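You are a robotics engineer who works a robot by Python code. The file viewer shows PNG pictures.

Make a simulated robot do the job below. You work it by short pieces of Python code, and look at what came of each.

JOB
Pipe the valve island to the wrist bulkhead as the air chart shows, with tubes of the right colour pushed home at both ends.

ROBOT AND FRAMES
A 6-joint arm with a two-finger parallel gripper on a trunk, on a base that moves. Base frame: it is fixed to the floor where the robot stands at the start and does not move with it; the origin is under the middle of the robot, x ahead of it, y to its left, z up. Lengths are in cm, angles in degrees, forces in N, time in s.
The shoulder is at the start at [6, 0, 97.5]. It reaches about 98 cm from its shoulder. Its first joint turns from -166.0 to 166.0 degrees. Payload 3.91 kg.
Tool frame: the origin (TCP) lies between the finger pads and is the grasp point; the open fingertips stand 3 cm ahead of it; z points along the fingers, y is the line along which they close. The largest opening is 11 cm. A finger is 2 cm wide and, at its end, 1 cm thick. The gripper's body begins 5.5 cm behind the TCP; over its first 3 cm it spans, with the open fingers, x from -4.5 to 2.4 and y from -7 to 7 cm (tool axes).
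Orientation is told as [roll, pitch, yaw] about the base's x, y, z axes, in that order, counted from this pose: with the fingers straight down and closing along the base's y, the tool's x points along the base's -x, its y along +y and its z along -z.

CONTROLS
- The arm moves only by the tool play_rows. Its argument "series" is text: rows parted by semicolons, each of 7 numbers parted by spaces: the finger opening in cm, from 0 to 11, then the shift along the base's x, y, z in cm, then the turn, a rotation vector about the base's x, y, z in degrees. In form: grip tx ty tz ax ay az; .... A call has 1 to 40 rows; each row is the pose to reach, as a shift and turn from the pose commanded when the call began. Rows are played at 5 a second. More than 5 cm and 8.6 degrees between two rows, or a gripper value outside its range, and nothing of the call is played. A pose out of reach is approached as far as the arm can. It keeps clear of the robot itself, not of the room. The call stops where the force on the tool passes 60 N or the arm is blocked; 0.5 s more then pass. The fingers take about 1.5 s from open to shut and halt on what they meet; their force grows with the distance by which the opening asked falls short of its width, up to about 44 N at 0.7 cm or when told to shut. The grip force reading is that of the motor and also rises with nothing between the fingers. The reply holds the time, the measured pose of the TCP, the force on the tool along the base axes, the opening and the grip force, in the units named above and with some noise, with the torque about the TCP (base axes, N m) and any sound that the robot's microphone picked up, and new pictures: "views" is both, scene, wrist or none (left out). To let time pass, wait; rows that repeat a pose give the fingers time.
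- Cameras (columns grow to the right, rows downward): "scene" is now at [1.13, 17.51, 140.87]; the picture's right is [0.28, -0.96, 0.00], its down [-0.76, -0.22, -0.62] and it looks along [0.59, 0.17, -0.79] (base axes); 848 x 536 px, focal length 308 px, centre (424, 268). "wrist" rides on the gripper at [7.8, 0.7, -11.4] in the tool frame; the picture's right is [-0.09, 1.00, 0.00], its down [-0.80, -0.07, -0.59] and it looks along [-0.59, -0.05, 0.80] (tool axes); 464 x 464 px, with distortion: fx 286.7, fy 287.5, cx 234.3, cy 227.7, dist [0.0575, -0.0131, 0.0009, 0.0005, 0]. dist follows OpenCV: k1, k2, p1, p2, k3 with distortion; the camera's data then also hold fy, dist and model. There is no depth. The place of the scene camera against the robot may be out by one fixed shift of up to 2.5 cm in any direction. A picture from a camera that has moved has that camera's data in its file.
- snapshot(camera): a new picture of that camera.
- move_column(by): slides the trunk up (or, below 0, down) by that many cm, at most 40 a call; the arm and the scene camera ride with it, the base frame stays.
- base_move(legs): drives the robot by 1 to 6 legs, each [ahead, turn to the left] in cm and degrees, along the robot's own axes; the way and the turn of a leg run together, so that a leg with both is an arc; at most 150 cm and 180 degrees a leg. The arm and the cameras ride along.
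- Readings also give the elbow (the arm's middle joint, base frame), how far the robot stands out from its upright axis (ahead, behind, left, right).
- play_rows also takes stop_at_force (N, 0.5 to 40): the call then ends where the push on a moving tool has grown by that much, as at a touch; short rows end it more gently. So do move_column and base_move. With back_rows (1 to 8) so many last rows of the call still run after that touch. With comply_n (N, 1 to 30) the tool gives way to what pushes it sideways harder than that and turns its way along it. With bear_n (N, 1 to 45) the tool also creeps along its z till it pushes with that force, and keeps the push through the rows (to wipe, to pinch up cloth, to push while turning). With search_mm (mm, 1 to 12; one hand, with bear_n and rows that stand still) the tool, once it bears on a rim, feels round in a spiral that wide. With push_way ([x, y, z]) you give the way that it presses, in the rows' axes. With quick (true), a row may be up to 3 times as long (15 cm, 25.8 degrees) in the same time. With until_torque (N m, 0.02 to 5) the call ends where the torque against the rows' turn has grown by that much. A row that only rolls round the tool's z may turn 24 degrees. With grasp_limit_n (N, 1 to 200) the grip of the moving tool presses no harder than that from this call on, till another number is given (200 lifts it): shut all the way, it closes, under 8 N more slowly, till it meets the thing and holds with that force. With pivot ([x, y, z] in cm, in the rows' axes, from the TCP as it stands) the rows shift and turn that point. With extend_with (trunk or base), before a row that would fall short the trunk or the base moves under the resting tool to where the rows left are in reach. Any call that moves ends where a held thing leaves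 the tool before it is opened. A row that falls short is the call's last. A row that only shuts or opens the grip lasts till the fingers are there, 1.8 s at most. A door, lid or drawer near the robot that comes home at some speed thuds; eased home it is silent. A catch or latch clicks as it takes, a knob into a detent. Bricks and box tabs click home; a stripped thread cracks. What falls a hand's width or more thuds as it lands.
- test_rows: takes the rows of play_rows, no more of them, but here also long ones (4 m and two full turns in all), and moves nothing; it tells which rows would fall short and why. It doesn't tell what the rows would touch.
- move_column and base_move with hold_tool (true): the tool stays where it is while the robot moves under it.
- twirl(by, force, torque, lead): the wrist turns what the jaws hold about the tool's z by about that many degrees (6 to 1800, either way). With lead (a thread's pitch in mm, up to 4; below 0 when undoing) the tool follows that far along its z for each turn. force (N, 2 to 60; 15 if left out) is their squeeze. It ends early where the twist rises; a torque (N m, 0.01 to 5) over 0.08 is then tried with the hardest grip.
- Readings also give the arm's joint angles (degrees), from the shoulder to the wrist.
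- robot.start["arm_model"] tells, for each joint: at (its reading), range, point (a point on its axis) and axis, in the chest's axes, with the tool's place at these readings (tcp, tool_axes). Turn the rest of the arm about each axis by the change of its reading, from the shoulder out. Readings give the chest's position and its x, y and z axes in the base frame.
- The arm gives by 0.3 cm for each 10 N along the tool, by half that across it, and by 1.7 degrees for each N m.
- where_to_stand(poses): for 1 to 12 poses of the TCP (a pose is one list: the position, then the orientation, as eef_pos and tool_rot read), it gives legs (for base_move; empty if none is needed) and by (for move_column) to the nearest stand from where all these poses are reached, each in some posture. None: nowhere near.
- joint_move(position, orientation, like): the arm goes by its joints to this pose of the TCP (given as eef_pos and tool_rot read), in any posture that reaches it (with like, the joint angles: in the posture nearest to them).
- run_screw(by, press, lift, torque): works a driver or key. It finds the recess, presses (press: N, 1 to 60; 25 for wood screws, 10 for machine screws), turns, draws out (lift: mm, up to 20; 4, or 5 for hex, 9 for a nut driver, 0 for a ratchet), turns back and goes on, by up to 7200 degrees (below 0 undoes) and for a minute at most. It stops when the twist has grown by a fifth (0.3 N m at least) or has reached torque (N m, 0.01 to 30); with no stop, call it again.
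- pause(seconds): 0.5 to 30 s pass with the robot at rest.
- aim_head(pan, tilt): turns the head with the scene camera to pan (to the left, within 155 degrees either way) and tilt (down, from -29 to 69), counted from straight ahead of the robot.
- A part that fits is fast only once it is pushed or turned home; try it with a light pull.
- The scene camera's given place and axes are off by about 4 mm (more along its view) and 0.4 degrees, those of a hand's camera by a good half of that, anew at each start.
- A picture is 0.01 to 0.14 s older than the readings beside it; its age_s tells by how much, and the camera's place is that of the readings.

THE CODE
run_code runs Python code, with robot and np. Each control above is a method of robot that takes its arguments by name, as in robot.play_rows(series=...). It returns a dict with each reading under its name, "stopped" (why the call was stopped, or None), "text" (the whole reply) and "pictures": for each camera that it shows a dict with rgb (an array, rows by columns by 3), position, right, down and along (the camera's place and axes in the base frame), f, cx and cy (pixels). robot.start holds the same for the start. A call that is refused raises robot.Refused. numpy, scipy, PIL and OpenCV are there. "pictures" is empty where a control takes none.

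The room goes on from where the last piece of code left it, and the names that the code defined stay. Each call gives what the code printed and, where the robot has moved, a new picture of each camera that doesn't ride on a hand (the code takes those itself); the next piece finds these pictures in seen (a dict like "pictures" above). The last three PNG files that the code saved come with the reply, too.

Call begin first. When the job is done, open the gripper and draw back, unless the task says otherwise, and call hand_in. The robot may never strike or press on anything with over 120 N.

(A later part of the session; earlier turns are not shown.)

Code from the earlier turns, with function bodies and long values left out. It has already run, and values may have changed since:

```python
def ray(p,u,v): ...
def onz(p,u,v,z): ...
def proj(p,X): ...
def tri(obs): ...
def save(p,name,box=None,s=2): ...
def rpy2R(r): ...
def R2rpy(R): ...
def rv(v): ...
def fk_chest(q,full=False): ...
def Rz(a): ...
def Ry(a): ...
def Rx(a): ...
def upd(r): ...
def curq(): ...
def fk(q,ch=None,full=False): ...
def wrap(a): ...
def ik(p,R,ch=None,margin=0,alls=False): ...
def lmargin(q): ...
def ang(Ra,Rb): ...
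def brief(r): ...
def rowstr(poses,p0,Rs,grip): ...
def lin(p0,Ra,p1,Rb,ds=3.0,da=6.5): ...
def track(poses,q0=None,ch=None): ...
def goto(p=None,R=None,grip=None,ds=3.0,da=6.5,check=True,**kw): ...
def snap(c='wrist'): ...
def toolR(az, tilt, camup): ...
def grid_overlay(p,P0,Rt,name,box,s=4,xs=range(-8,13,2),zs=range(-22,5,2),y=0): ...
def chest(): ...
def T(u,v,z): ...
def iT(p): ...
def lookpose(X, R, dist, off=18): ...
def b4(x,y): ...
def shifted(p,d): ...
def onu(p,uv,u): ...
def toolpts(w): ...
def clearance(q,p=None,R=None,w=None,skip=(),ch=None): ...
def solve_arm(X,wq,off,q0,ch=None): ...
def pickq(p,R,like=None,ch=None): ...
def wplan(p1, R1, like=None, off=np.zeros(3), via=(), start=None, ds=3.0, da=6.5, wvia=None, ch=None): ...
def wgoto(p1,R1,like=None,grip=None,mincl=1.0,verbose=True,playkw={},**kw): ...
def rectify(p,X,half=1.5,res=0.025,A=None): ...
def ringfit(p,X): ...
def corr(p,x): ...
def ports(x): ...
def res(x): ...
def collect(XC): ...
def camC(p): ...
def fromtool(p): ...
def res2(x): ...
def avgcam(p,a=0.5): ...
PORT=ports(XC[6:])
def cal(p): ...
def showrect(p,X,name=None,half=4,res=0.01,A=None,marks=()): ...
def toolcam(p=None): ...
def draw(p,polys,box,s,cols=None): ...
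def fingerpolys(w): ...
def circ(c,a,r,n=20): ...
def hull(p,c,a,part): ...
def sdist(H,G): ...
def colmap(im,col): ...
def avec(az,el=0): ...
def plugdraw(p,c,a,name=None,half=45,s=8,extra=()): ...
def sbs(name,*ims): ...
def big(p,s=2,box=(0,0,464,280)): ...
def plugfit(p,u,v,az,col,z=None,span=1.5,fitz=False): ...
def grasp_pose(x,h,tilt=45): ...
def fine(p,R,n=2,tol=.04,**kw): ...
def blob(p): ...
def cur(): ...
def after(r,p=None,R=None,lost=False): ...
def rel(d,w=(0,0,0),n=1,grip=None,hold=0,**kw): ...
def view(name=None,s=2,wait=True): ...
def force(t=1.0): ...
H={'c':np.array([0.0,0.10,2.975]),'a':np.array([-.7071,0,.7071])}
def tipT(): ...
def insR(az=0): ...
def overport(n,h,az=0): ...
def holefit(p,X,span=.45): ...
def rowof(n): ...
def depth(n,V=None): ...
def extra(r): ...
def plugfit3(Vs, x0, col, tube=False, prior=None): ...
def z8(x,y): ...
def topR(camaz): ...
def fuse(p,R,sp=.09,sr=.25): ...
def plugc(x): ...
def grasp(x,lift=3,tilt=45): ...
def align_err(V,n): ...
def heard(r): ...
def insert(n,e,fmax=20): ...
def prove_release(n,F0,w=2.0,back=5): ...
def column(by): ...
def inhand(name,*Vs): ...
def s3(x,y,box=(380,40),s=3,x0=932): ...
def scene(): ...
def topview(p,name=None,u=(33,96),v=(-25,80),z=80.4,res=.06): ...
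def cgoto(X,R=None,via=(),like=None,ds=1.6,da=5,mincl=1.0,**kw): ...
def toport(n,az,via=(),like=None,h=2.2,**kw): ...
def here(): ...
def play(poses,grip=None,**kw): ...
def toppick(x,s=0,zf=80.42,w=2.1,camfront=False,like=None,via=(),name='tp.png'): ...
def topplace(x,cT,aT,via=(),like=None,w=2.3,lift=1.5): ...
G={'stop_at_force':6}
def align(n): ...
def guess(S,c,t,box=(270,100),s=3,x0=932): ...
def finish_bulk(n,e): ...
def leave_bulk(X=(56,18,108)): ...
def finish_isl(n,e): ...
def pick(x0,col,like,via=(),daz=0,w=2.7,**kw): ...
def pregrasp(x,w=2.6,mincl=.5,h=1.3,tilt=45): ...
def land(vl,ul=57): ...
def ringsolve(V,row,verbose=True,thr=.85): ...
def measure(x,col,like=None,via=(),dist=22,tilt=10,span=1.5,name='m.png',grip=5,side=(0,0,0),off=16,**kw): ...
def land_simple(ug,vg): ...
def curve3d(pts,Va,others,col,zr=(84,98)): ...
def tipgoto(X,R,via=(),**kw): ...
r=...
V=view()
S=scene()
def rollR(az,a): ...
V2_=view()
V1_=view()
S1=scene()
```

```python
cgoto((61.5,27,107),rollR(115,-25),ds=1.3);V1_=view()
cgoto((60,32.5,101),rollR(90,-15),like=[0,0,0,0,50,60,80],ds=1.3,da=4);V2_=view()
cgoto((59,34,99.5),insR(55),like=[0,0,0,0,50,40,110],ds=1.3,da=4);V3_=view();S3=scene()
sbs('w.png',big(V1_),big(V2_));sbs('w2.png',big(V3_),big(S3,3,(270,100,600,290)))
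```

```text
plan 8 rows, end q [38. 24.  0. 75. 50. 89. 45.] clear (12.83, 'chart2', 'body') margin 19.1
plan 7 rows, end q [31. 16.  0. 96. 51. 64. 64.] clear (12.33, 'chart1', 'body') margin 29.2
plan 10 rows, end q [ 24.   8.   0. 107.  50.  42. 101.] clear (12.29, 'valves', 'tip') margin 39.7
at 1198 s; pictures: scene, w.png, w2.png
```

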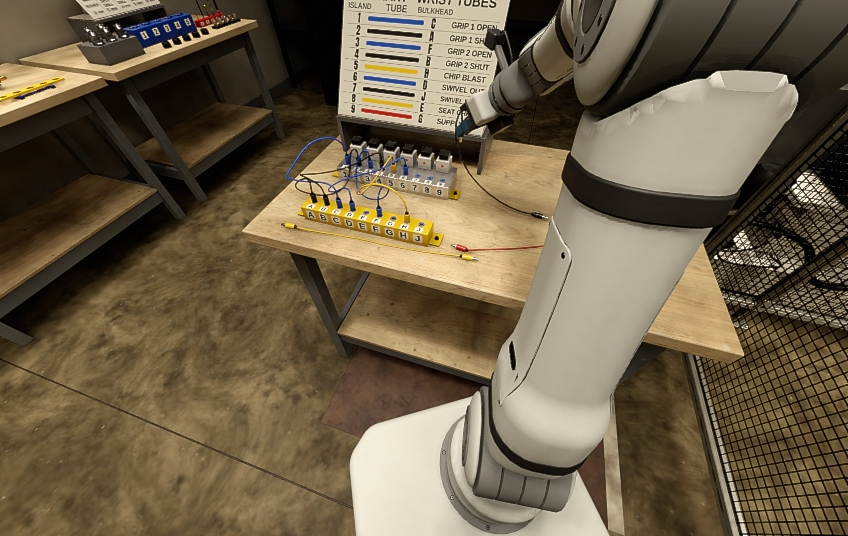

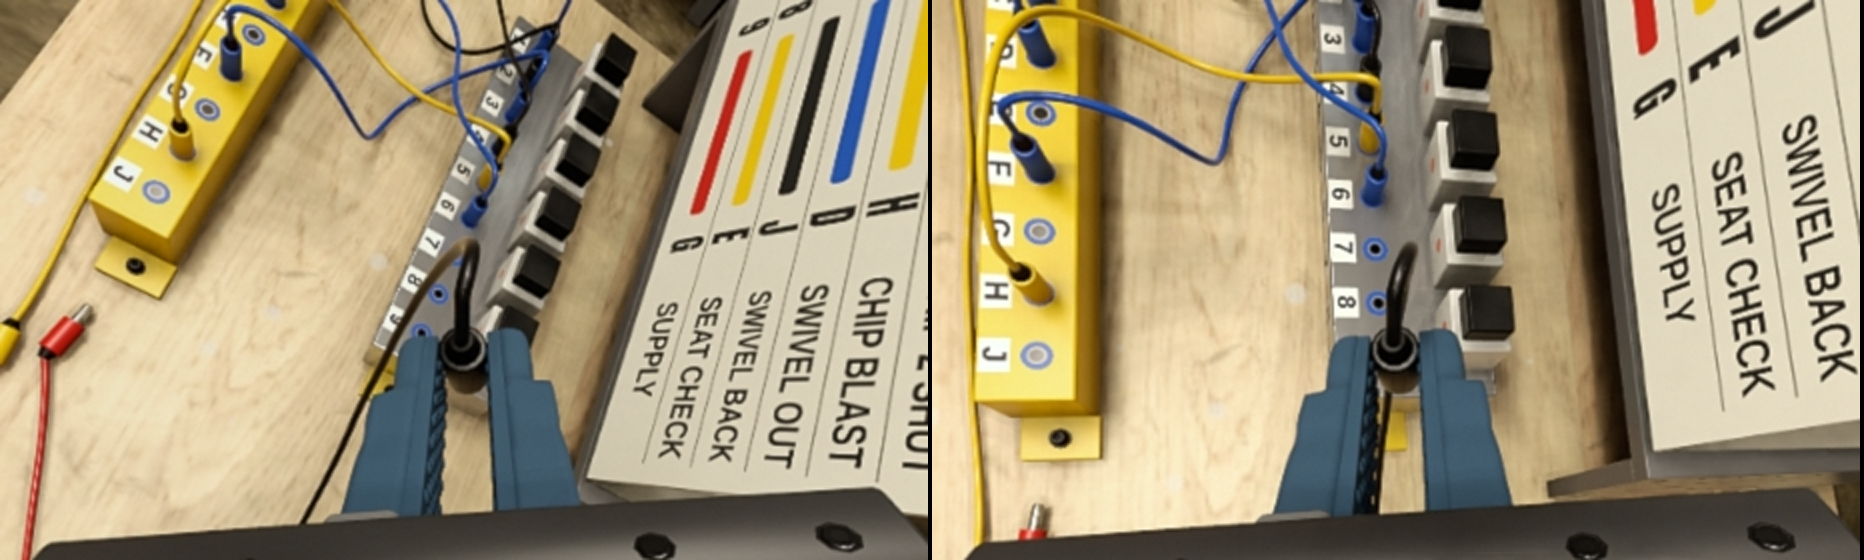

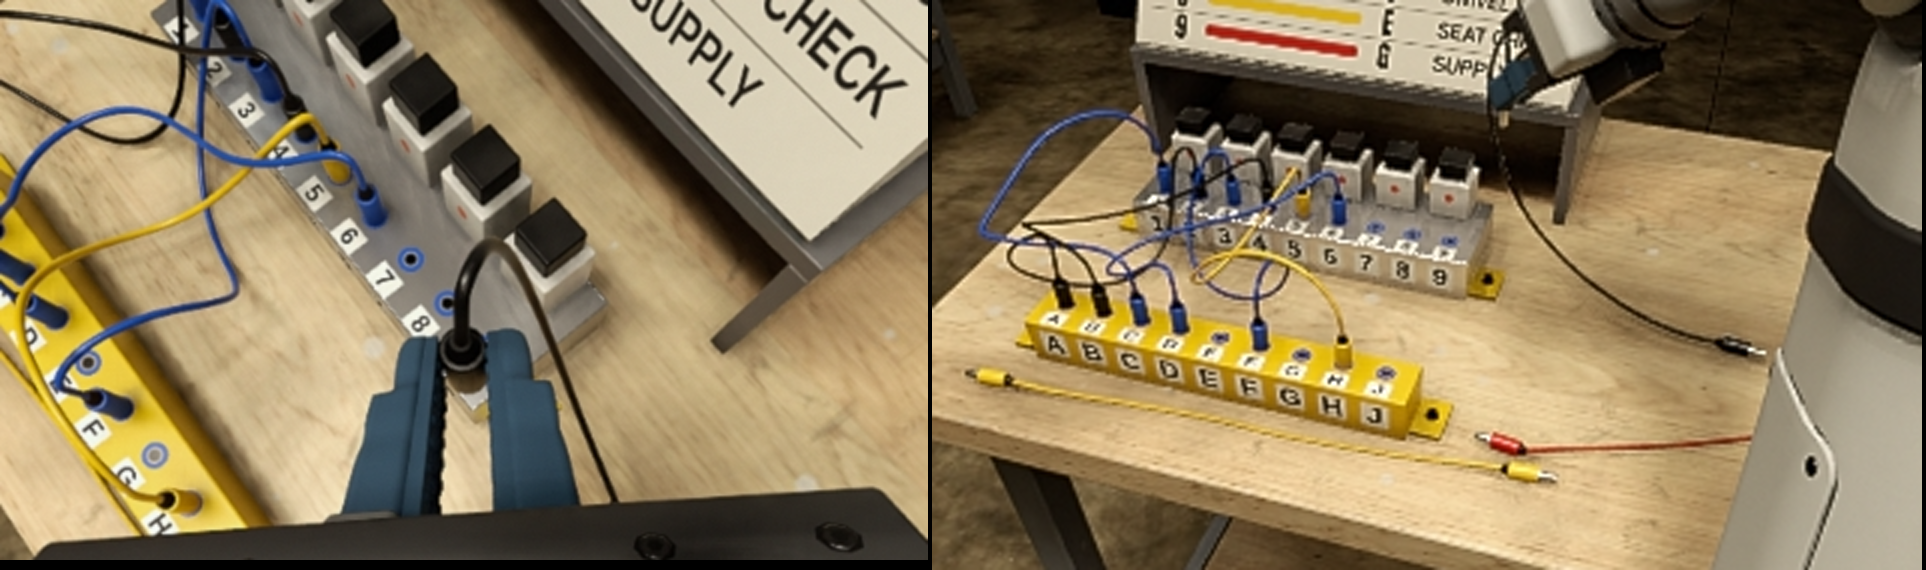

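```python
def tiltR(az,psi,phi): return rv(avec(az+psi+90)*phi)@insR(az)
cgoto((59,8,122),insR(55),via=[(58,26,107),(58,16,115)],ds=1.6,playkw=G)
for az in (30,55,80):
  for psi,phi in [(90,90),(110,100),(130,100),(135,70),(135,45),(135,20)]:
    R=tiltR(az,psi,phi);p=T(60,5,124)-R@H['c'];print(az,psi,phi,[q.round(0) for q in ik(p,R,None,margin=4)])
print(robot.start['arm_model'] if 0 else '')
V=view('w.png')
```

```text
plan 23 rows, end q [ 57.  13.   0.  66.  44.  90. 106.] clear (13.53, 'valves', 'tip') margin 24.7
30 90 90 [array([  38.,  -12.,    0.,  116., -146.,   17., -123.]), array([ 38., -12.,   0., 116.,  34., -17.,  57.])]
30 110 100 [array([ 51.,  -5.,   0., 123., 152.,  55., -57.]), array([ 51.,  -5.,   0., 123., -28., -55., 123.])]
30 130 100 [array([ 56.,   6.,   0., 120., 144.,  82., -31.]), array([ 56.,   6.,   0., 120., -36., -82., 149.])]
30 135 70 [array([ 58.,  -5.,   0., 118., 128.,  54.,   5.])]
30 135 45 [array([ 58.,  -8.,   0., 107.,  88.,  40.,  55.]), array([  58.,   -8.,    0.,  107.,  -92.,  -40., -125.])]
30 135 20 [array([ 57.,  -2.,   0.,  89.,  49.,  54., 104.]), array([  57.,   -2.,    0.,   89., -131.,  -54.,  -76.])]
55 90 90 [array([ 55.,  -9.,   0., 114., 111.,  36., -26.]), array([ 55.,  -9.,   0., 114., -69., -36., 154.])]
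55 110 100 [array([ 62.,   4.,   0., 113., 124.,  76., -30.]), array([ 62.,   4.,   0., 113., -56., -76., 150.])]
55 130 100 [array([ 62.,  15.,   0., 107., 127.,  97., -11.])]
55 135 70 [array([ 65.,   7.,   0., 105., 109.,  80.,  22.]), array([  65.,    7.,    0.,  105.,  -71.,  -80., -158.])]
55 135 45 [array([66.,  5.,  0., 94., 84., 73., 53.]), array([  66.,    5.,    0.,   94.,  -96.,  -73., -127.])]
55 135 20 [array([63.,  9.,  0., 76., 59., 80., 86.]), array([  63.,    9.,    0.,   76., -121.,  -80.,  -94.])]
80 90 90 [array([ 65.,   2.,   0., 102.,  96.,  68., -15.]), array([ 65.,   2.,   0., 102., -84., -68., 165.])]
80 110 100 [array([ 65.,  16.,   0.,  97., 110.,  97., -16.]), array([ 65.,  16.,   0.,  97., -70., -97., 164.])]
80 130 100 []
80 135 70 [array([ 66.,  21.,   0.,  86., 100., 103.,  32.]), array([  66.,   21.,    0.,   86.,  -80., -103., -148.])]
80 135 45 [array([67., 20.,  0., 74., 81., 99., 55.]), array([  67.,   20.,    0.,   74.,  -99.,  -99., -125.])]
80 135 20 [array([ 63.,  24.,   0.,  54.,  62., 105.,  79.]), array([  63.,   24.,    0.,   54., -118., -105., -101.])]
at 1214 s; pictures: scene, w.png
```

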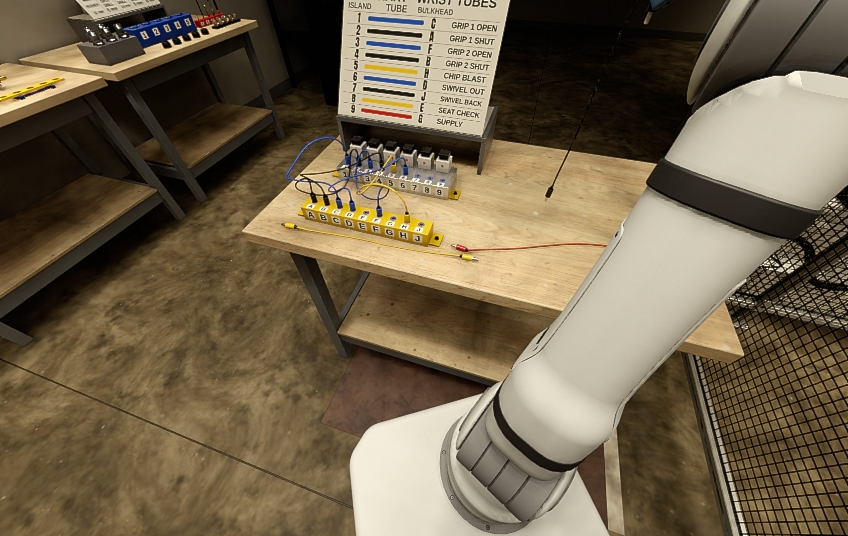

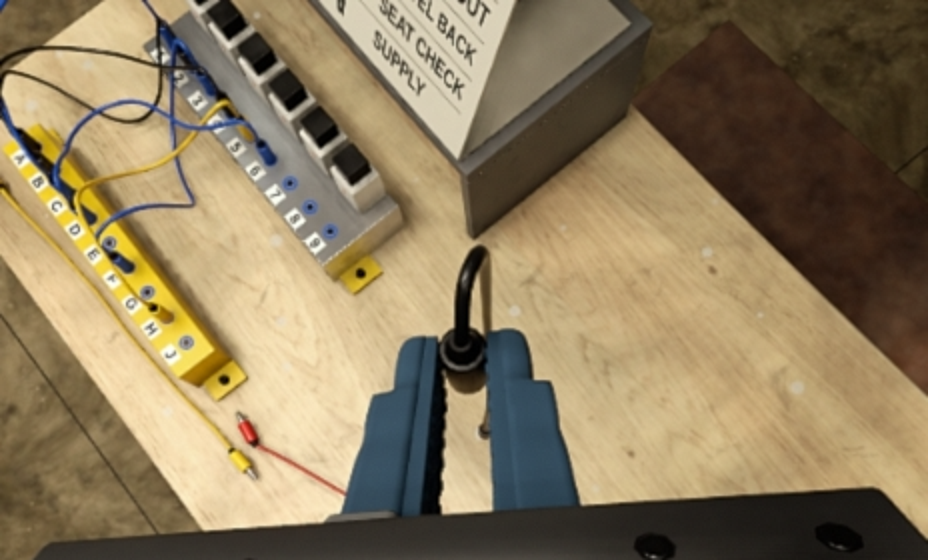

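```python
Vs=[]
cgoto((60,5,126),tiltR(55,90,60),like=[0,0,0,0,63,40,40],ds=1.5,da=4,playkw=G)
cgoto((60,5,127),tiltR(55,115,100),like=[0,0,0,0,124,76,-30],ds=1.5,da=4,playkw=G);upd(robot.pause(seconds=1));Vs.append(view())
cgoto((60,5,126),tiltR(55,140,70),like=[0,0,0,0,109,80,22],ds=1.5,da=4,playkw=G);upd(robot.pause(seconds=1));Vs.append(view())
cgoto((60,5,124),tiltR(55,135,35),like=[0,0,0,0,70,75,70],ds=1.5,da=4,playkw=G);upd(robot.pause(seconds=1));Vs.append(view())
cgoto((60,7,121),insR(55),like=[0,0,0,0,45,88,104],ds=1.5,da=4,playkw=G);upd(robot.pause(seconds=1));Vs.append(view())
sbs('w.png',big(Vs[0]),big(Vs[1]));sbs('w2.png',big(Vs[2]),big(Vs[3]))
```

```text
plan 16 rows, end q [56. -6.  0. 95. 57. 43. 48.] clear (21.19, 'table', 'arm') margin 27.8
plan 15 rows, end q [ 62.   6.   0. 109. 123.  79. -22.] clear (21.2, 'table', 'arm') margin 35.5
plan 12 rows, end q [ 65.   8.   0. 102. 110.  82.  28.] clear (21.19, 'table', 'arm') margin 32.5
plan 10 rows, end q [65.  5.  0. 88. 73. 74. 67.] clear (21.19, 'table', 'arm') margin 33.4
plan 10 rows, end q [ 57.  15.   0.  65.  44.  90. 105.] clear (21.19, 'table', 'arm') margin 25.0
at 1237 s; pictures: scene, w.png, w2.png
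```

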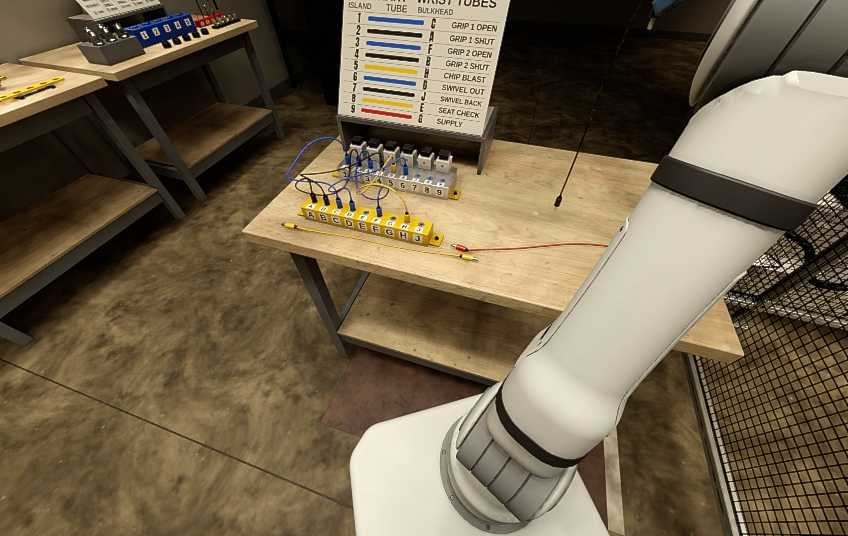

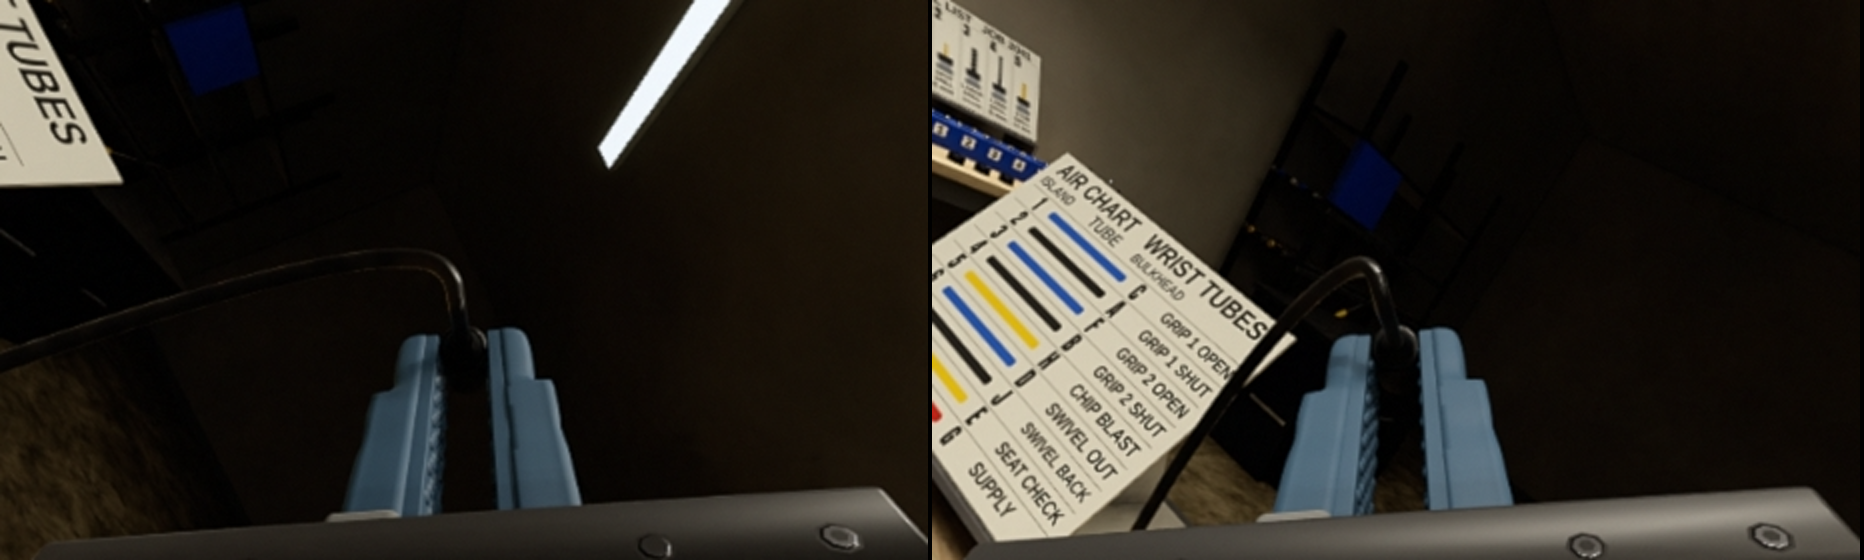

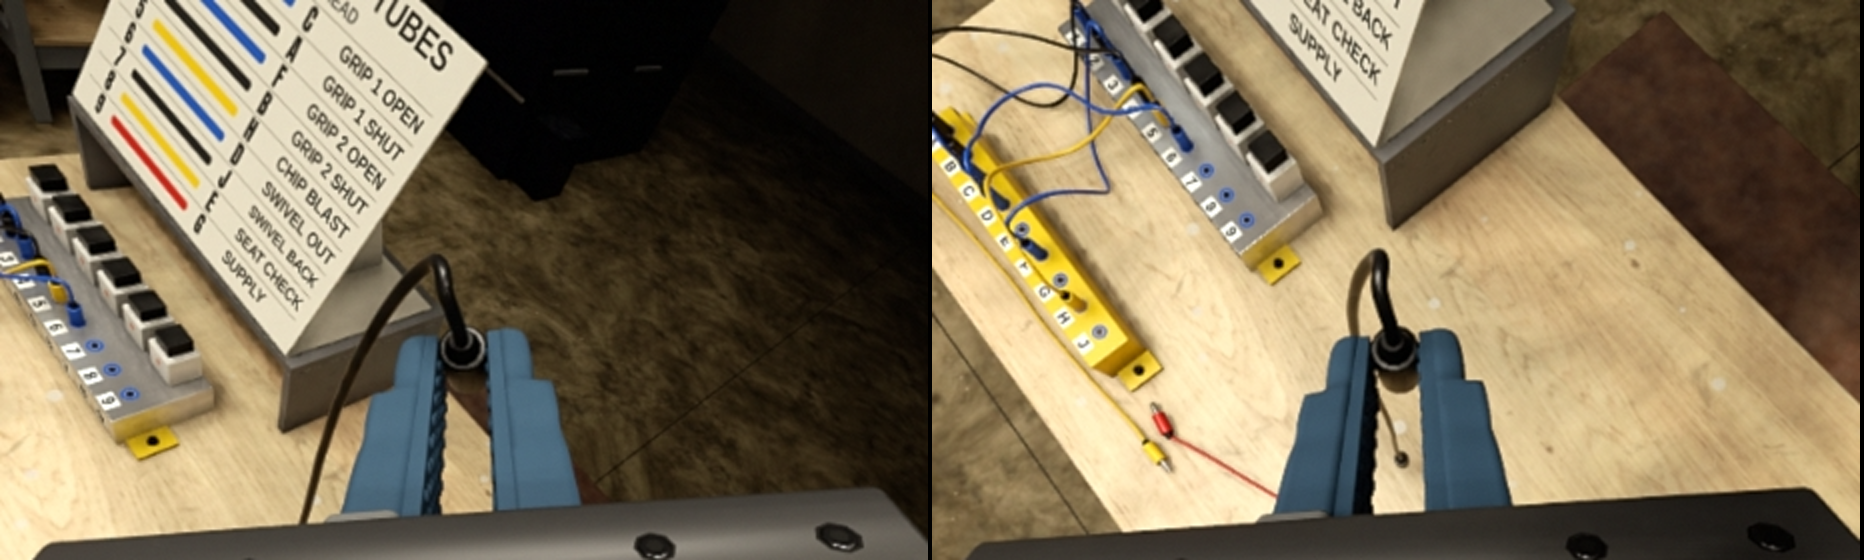

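```python
Vs=[]
kw=dict(ds=1.5,da=4,playkw=G,verbose=False)
cgoto((60,5,125),tiltR(45,110,50),like=[0,0,0,0,63,50,50],**kw)
cgoto((60,5,127),tiltR(45,135,90),like=[0,0,0,0,124,76,0],**kw);upd(robot.pause(seconds=1));Vs.append(view())
cgoto((60,5,126),tiltR(45,160,65),like=[0,0,0,0,109,80,22],**kw);upd(robot.pause(seconds=1));Vs.append(view())
cgoto((60,5,124),tiltR(45,170,35),like=[0,0,0,0,70,75,70],**kw);upd(robot.pause(seconds=1));Vs.append(view())
cgoto((60,7,121),insR(55),like=[0,0,0,0,45,88,104],**kw);upd(robot.pause(seconds=1));Vs.append(view())
sbs('w.png',big(Vs[0]),big(Vs[1]));sbs('w2.png',big(Vs[2]),big(Vs[3]))
```

```text
at 1258 s; pictures: scene, w.png, w2.png
```

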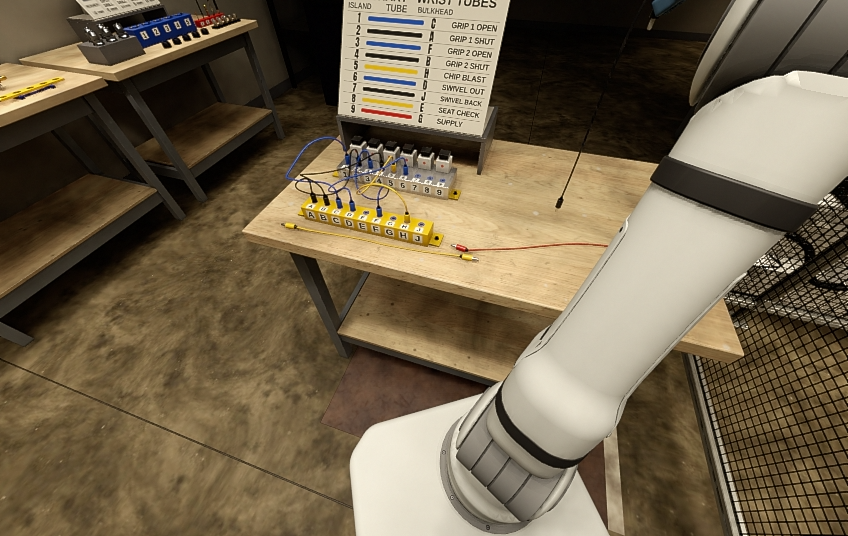

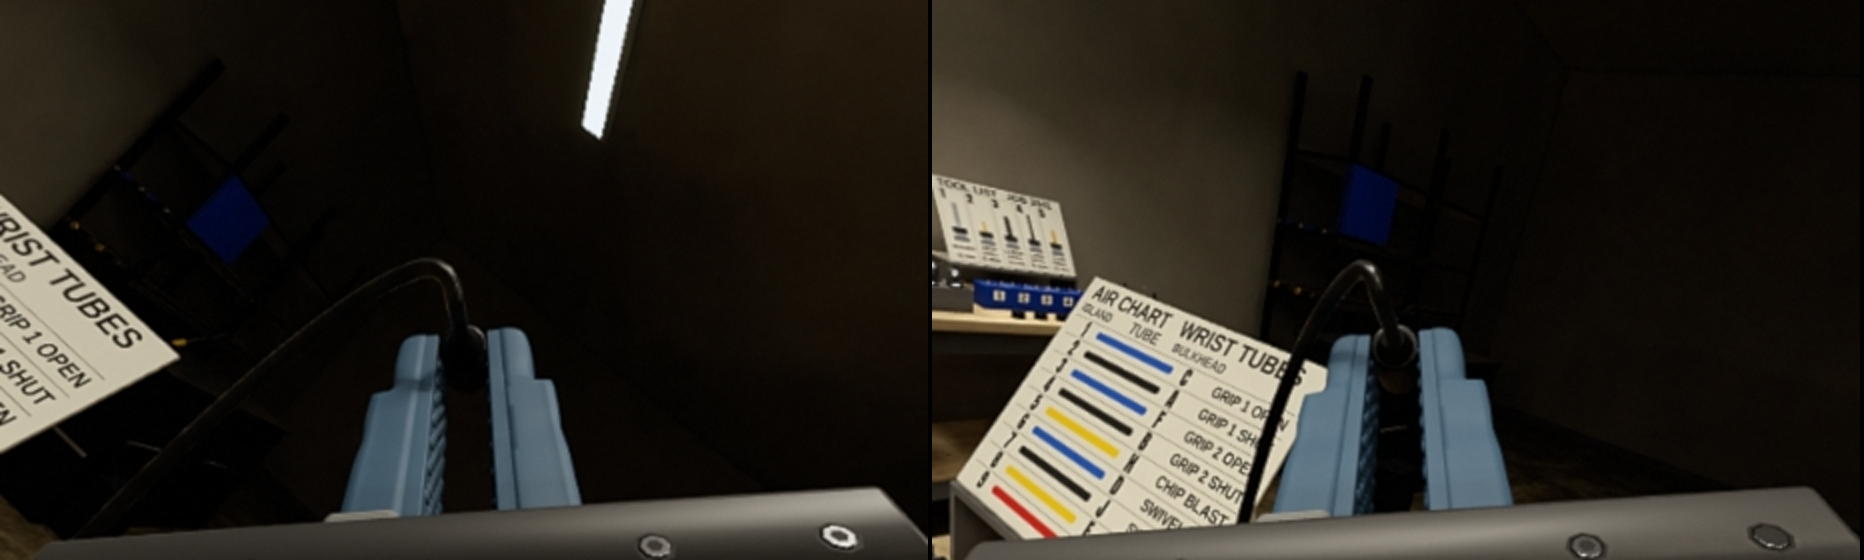

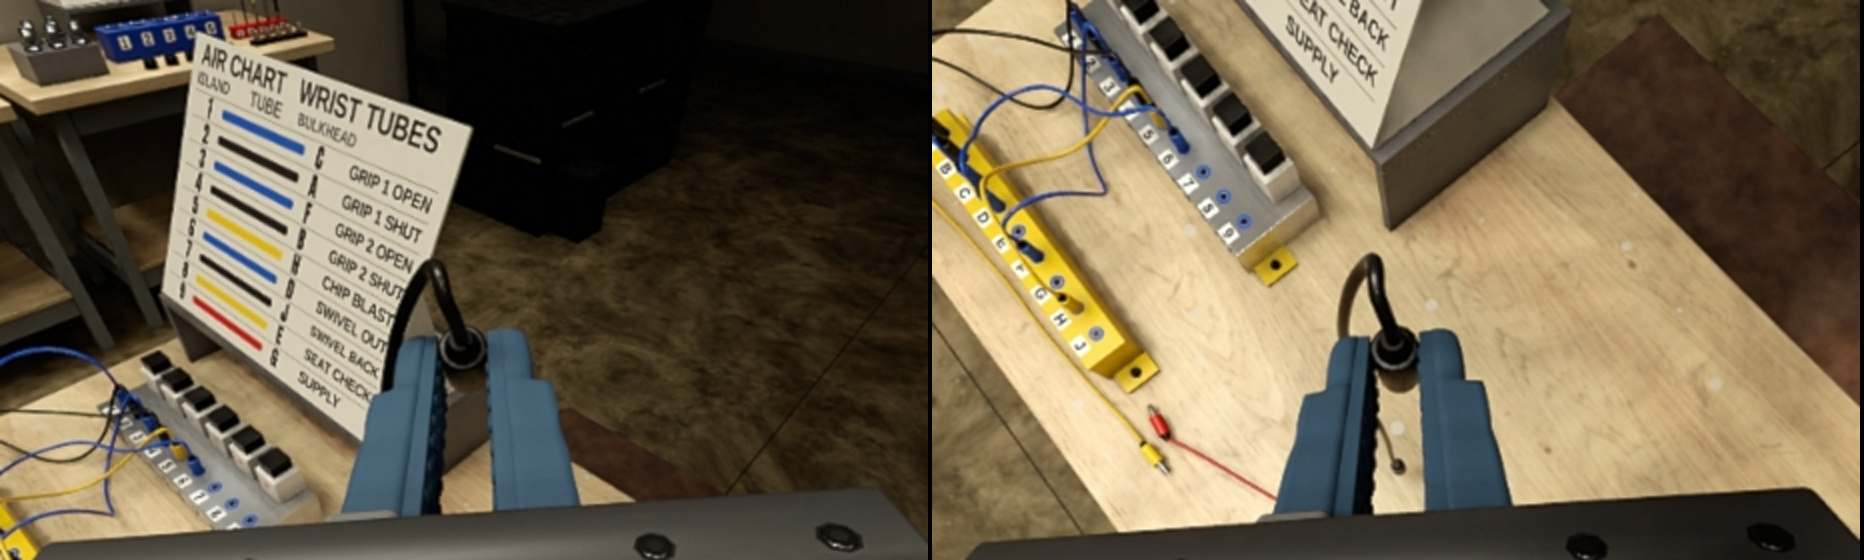

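```python
for az in (55,62,70):
    p,R=overport('7' if '7' in PORT else 7,-1.2,az);print(az,clearance(pickq(p,R,[0,0,0,0,50,40,110]),w=2.0,skip=('tip',)))
cgoto((59,5,119.5),rollR(88,-20),like=[0,0,0,0,45,100,85],ds=1.4,da=4);upd(robot.pause(seconds=2))
cgoto((60,17,112.5),rollR(105,-20),via=[(59,5.5,116.5),(59.5,9,114.5)],like=[0,0,0,0,45,100,75],ds=1,da=4)
cgoto((55,38,94),rollR(105,-10),via=[(58.5,25,107),(56.5,32,101)],like=[0,0,0,0,45,70,75],ds=1.3,da=4,playkw=G);V1_=view();S1=scene()
sbs('w.png',big(V1_),big(S1,3,(270,100,600,290)))
```

```text
55 (1.87, 'valves', 'fing')
62 (1.61, 'valves', 'fing')
70 (1.34, 'valves', 'fing')
plan 10 rows, end q [ 61.  21.   0.  60.  49. 101.  65.] clear (21.19, 'table', 'arm') margin 13.5
plan 16 rows, end q [48. 22.  0. 70. 48. 97. 54.] clear (21.19, 'table', 'arm') margin 13.7
plan 23 rows, end q [ 25.  21.   0. 100.  51.  68.  55.] clear (10.08, 'isl', 'tip') margin 18.9
at 1279 s; pictures: scene, w.png
```

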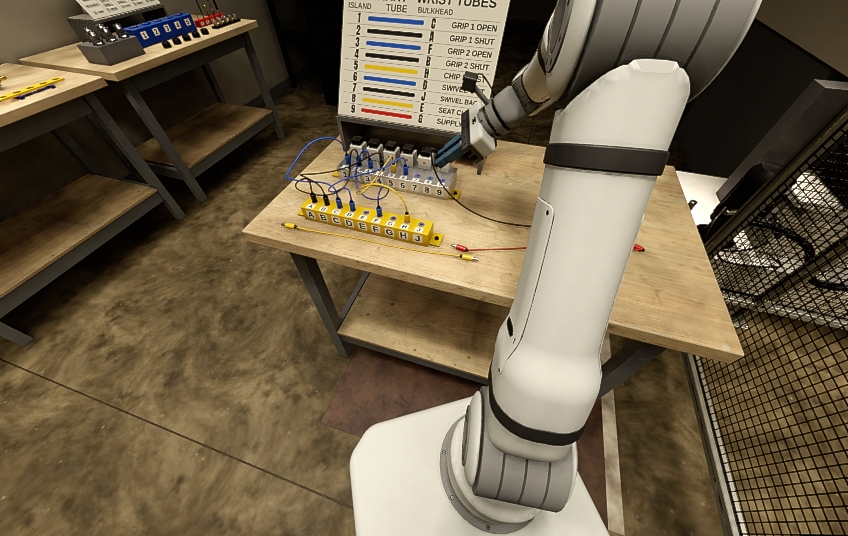

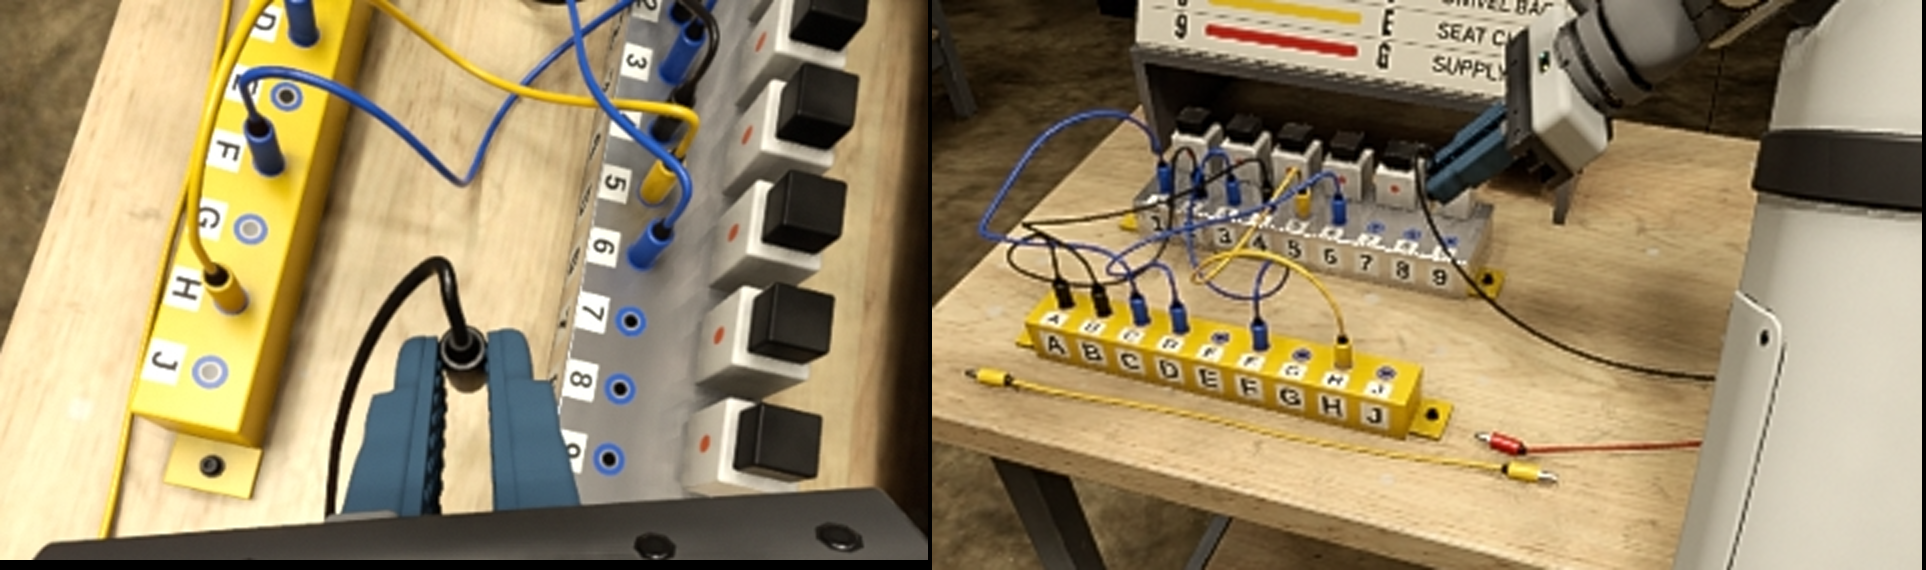

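```python
print(list(PORT.keys()))
n=7 if 7 in PORT else '7'
cgoto((56,41,90),insR(95),like=[0,0,0,0,45,70,75],ds=1.3,da=4,playkw=G);V1_=view()
cgoto((61,42,90),insR(70),like=[0,0,0,0,45,50,95],ds=1.3,da=4,playkw=G);V2_=view()
sbs('w.png',big(V1_),big(V2_))
e,V=toport(n,60,playkw=G);print(e)
```

```text
['1', '2', '3', '4', '5', '6', '7', '8', '9', 'A', 'B', 'C', 'D', 'E', 'F', 'G', 'H', 'J']
plan 4 rows, end q [21. 25.  0. 99. 52. 63. 68.] clear (5.98, 'isl', 'tip') margin 47.4
plan 7 rows, end q [ 19.  23.   0. 103.  59.  43.  82.] clear (3.97, 'valves', 'tip') margin 44.4
plan 3 rows, end q [ 14.  24.   0. 103.  62.  32.  90.] clear (2.11, 'valves', 'tip') margin 44.1
t=1290.0 p=[55.28, 51.12, 90.71] rot=[0.2, 45.0, -112.1] F=[-0.5, 0.6, -0.2] mF=None T=[0.01, 0.02, -0.01] w=1.13 gf=44.0 q=[13.7, 24.0, 0.0, 102.9, 62.4, 31.7, 89.7] stop=None
no rings
by rings [ 0.01 -0.02 -2.2 ] by hole (array([ 0.15, -0.01, -2.2 ]), 0.94)
no rings
by rings [-0.09 -0.01 -2.21] by hole (array([-0.01,  0.05, -2.21]), 0.93)
[-0.01  0.04 -2.21]
at 1292 s; pictures: scene, w.png, r.png
```

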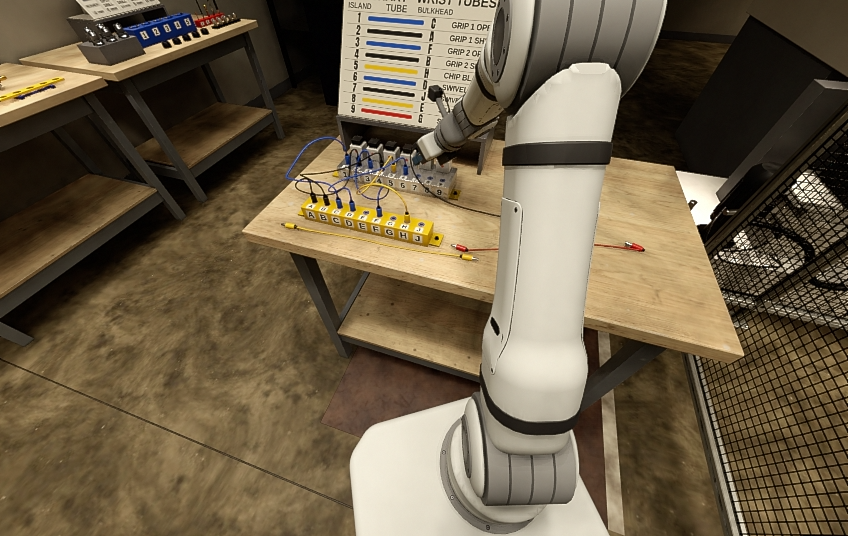

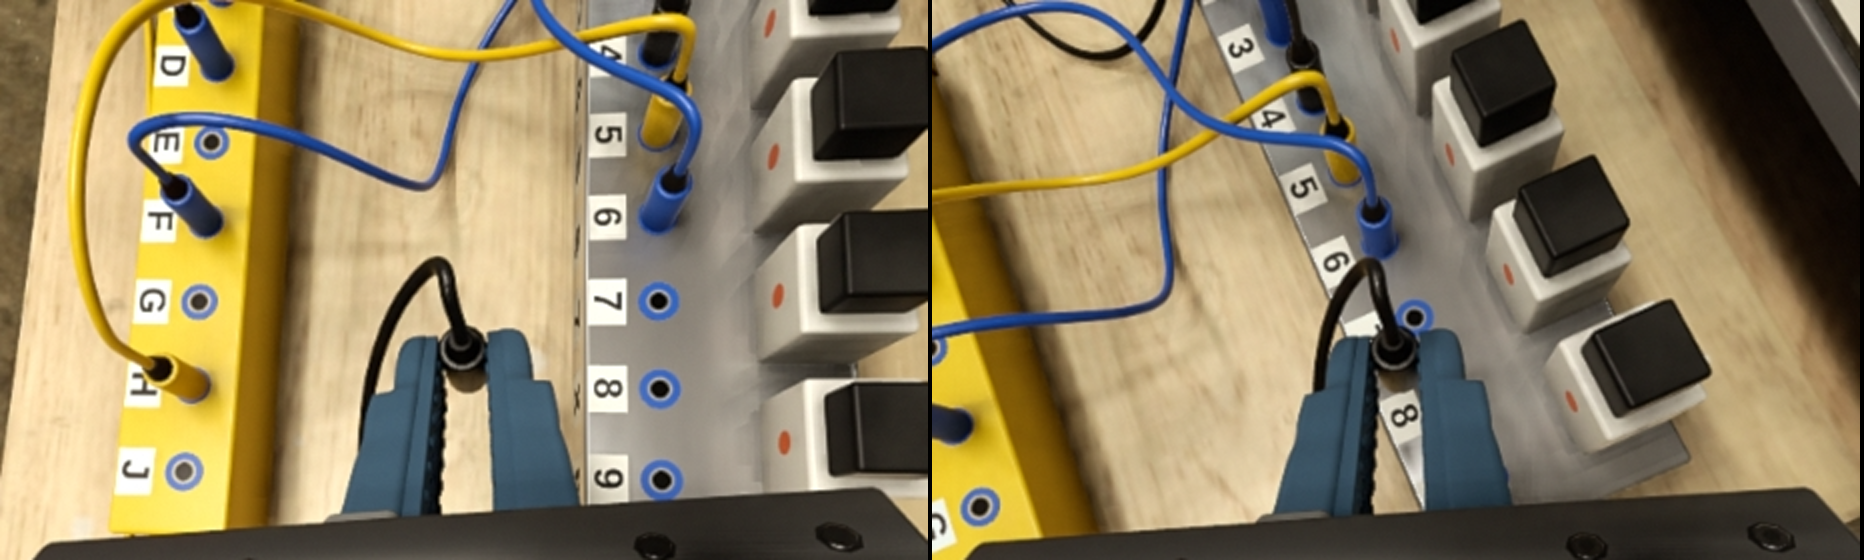

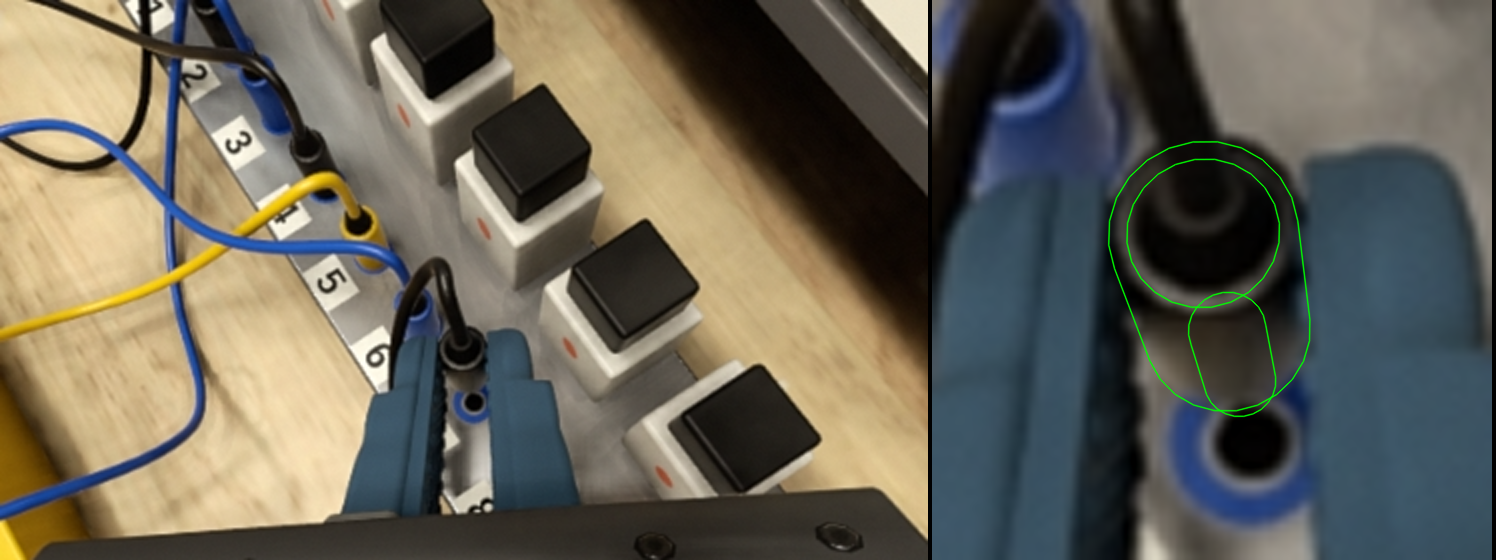

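```python
S=finish_isl('7',e)
```

```text
0.10:[-0.2, -0.1, 0.4] | -0.05:[0.4, -0.5, -0.1] | -0.20:[0.5, -0.5, 0.6] | -0.35:[-0.1, -1.7, 1.4] | -0.50:[1.1, -2.6, 2.9] | -0.65:[0.1, -0.6, 4.6] | -0.80:[0.3, -0.2, 3.8] | -1.02:[-0.5, -0.8, 4.9] | -1.24:[-1.8, -1.1, 8.2] | -1.46:[-0.5, -0.6, 10.2] | -1.68:[-0.8, 2.5, 13.0] | -1.90:[-2.1, -0.6, 10.2] heard: snap | -2.12:[-3.1, -0.8, 12.7] | -2.34:[-0.7, 0.6, 18.5]
True
pull [ 2.49 -0.76 -3.75] depth None []
rest [ 1.7  -0.31  2.  ]
back [-0.2, 0.0, -0.6] None []
plan 11 rows, end q [ 39.   8.   0. 111.  54.  53.  83.] clear (3.18, 'valves', 'tip') margin 35.6
at 1322 s; pictures: scene, r.png
```

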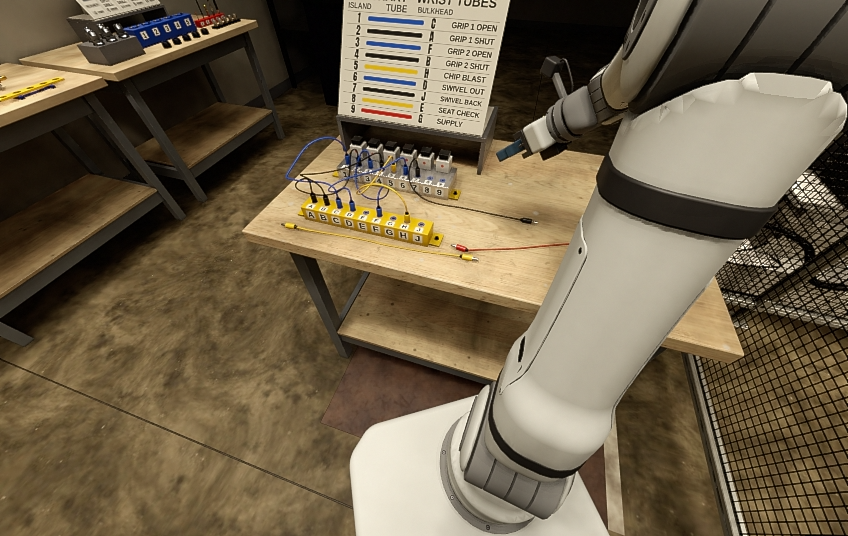

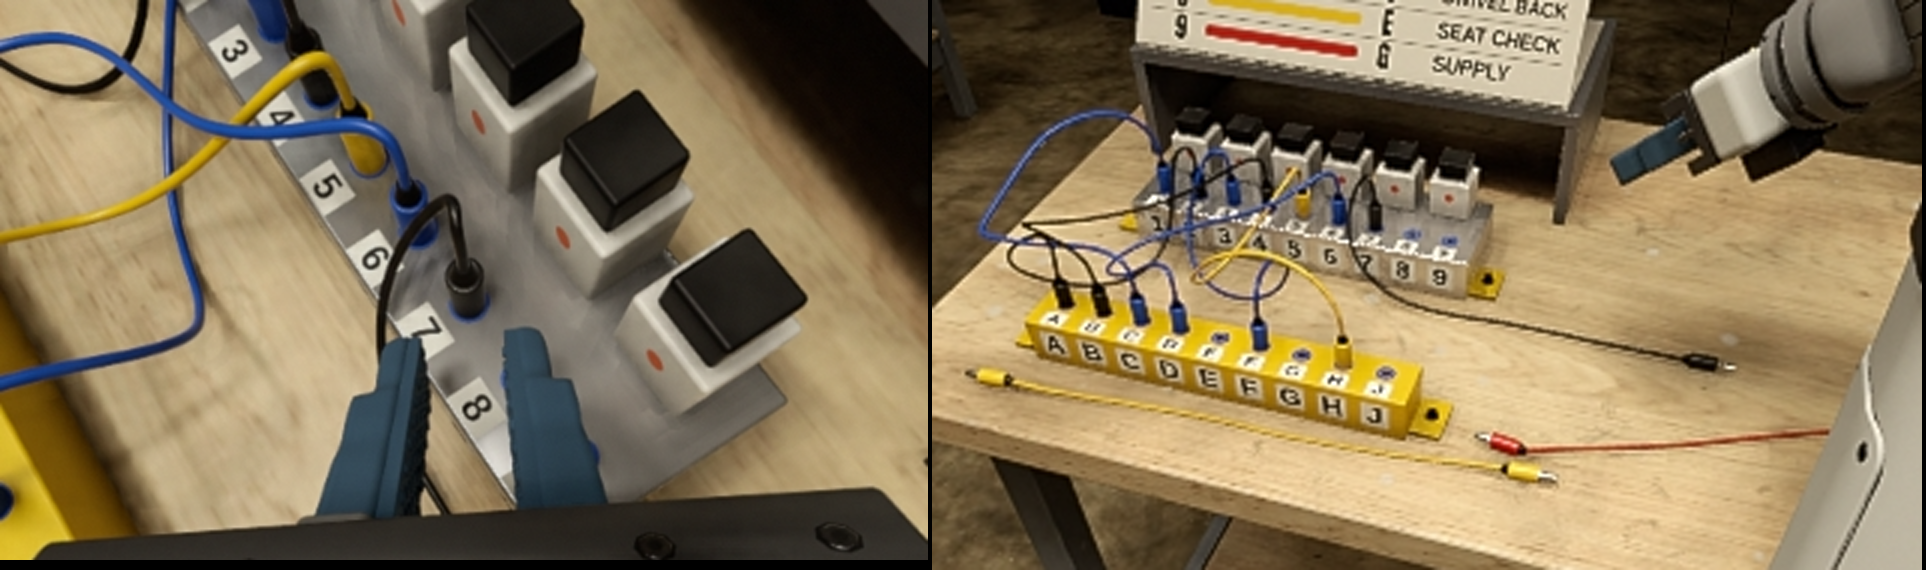

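```python
x0=guess(S,(1702,362),(1735,368));print(x0)
pick([x0[0],x0[1],-85],'black',[0,0,0,0,0,50,110],via=[T(58,20,98)])
```

```text
[ 57.26  15.28 -88.57]
plan 11 rows, end q [ 26.  21.   0.  99. -12.  60.  97.] clear (6.61, 'table', 'tip') margin 38.9
fit [ 57.4   15.68 -89.59] 0.97
(1.99, 'isl', 'cam')
plan 7 rows, end q [ 14.  33.   0.  99. -45.  72. 133.] clear (1.3, 'table', 'tip') margin 39.2
touch at -0.02 F 1.1
width 1.17 gf 44.4 F [0.32, 0.5, 0.71]
in hand [0.06 0.1  2.92] [-0.71  0.    0.71] s 0.61
width 1.17 ['stops so far: 1, the hardest at 64 N']
at 1335 s; pictures: scene, m.png, p.png, i.png
```

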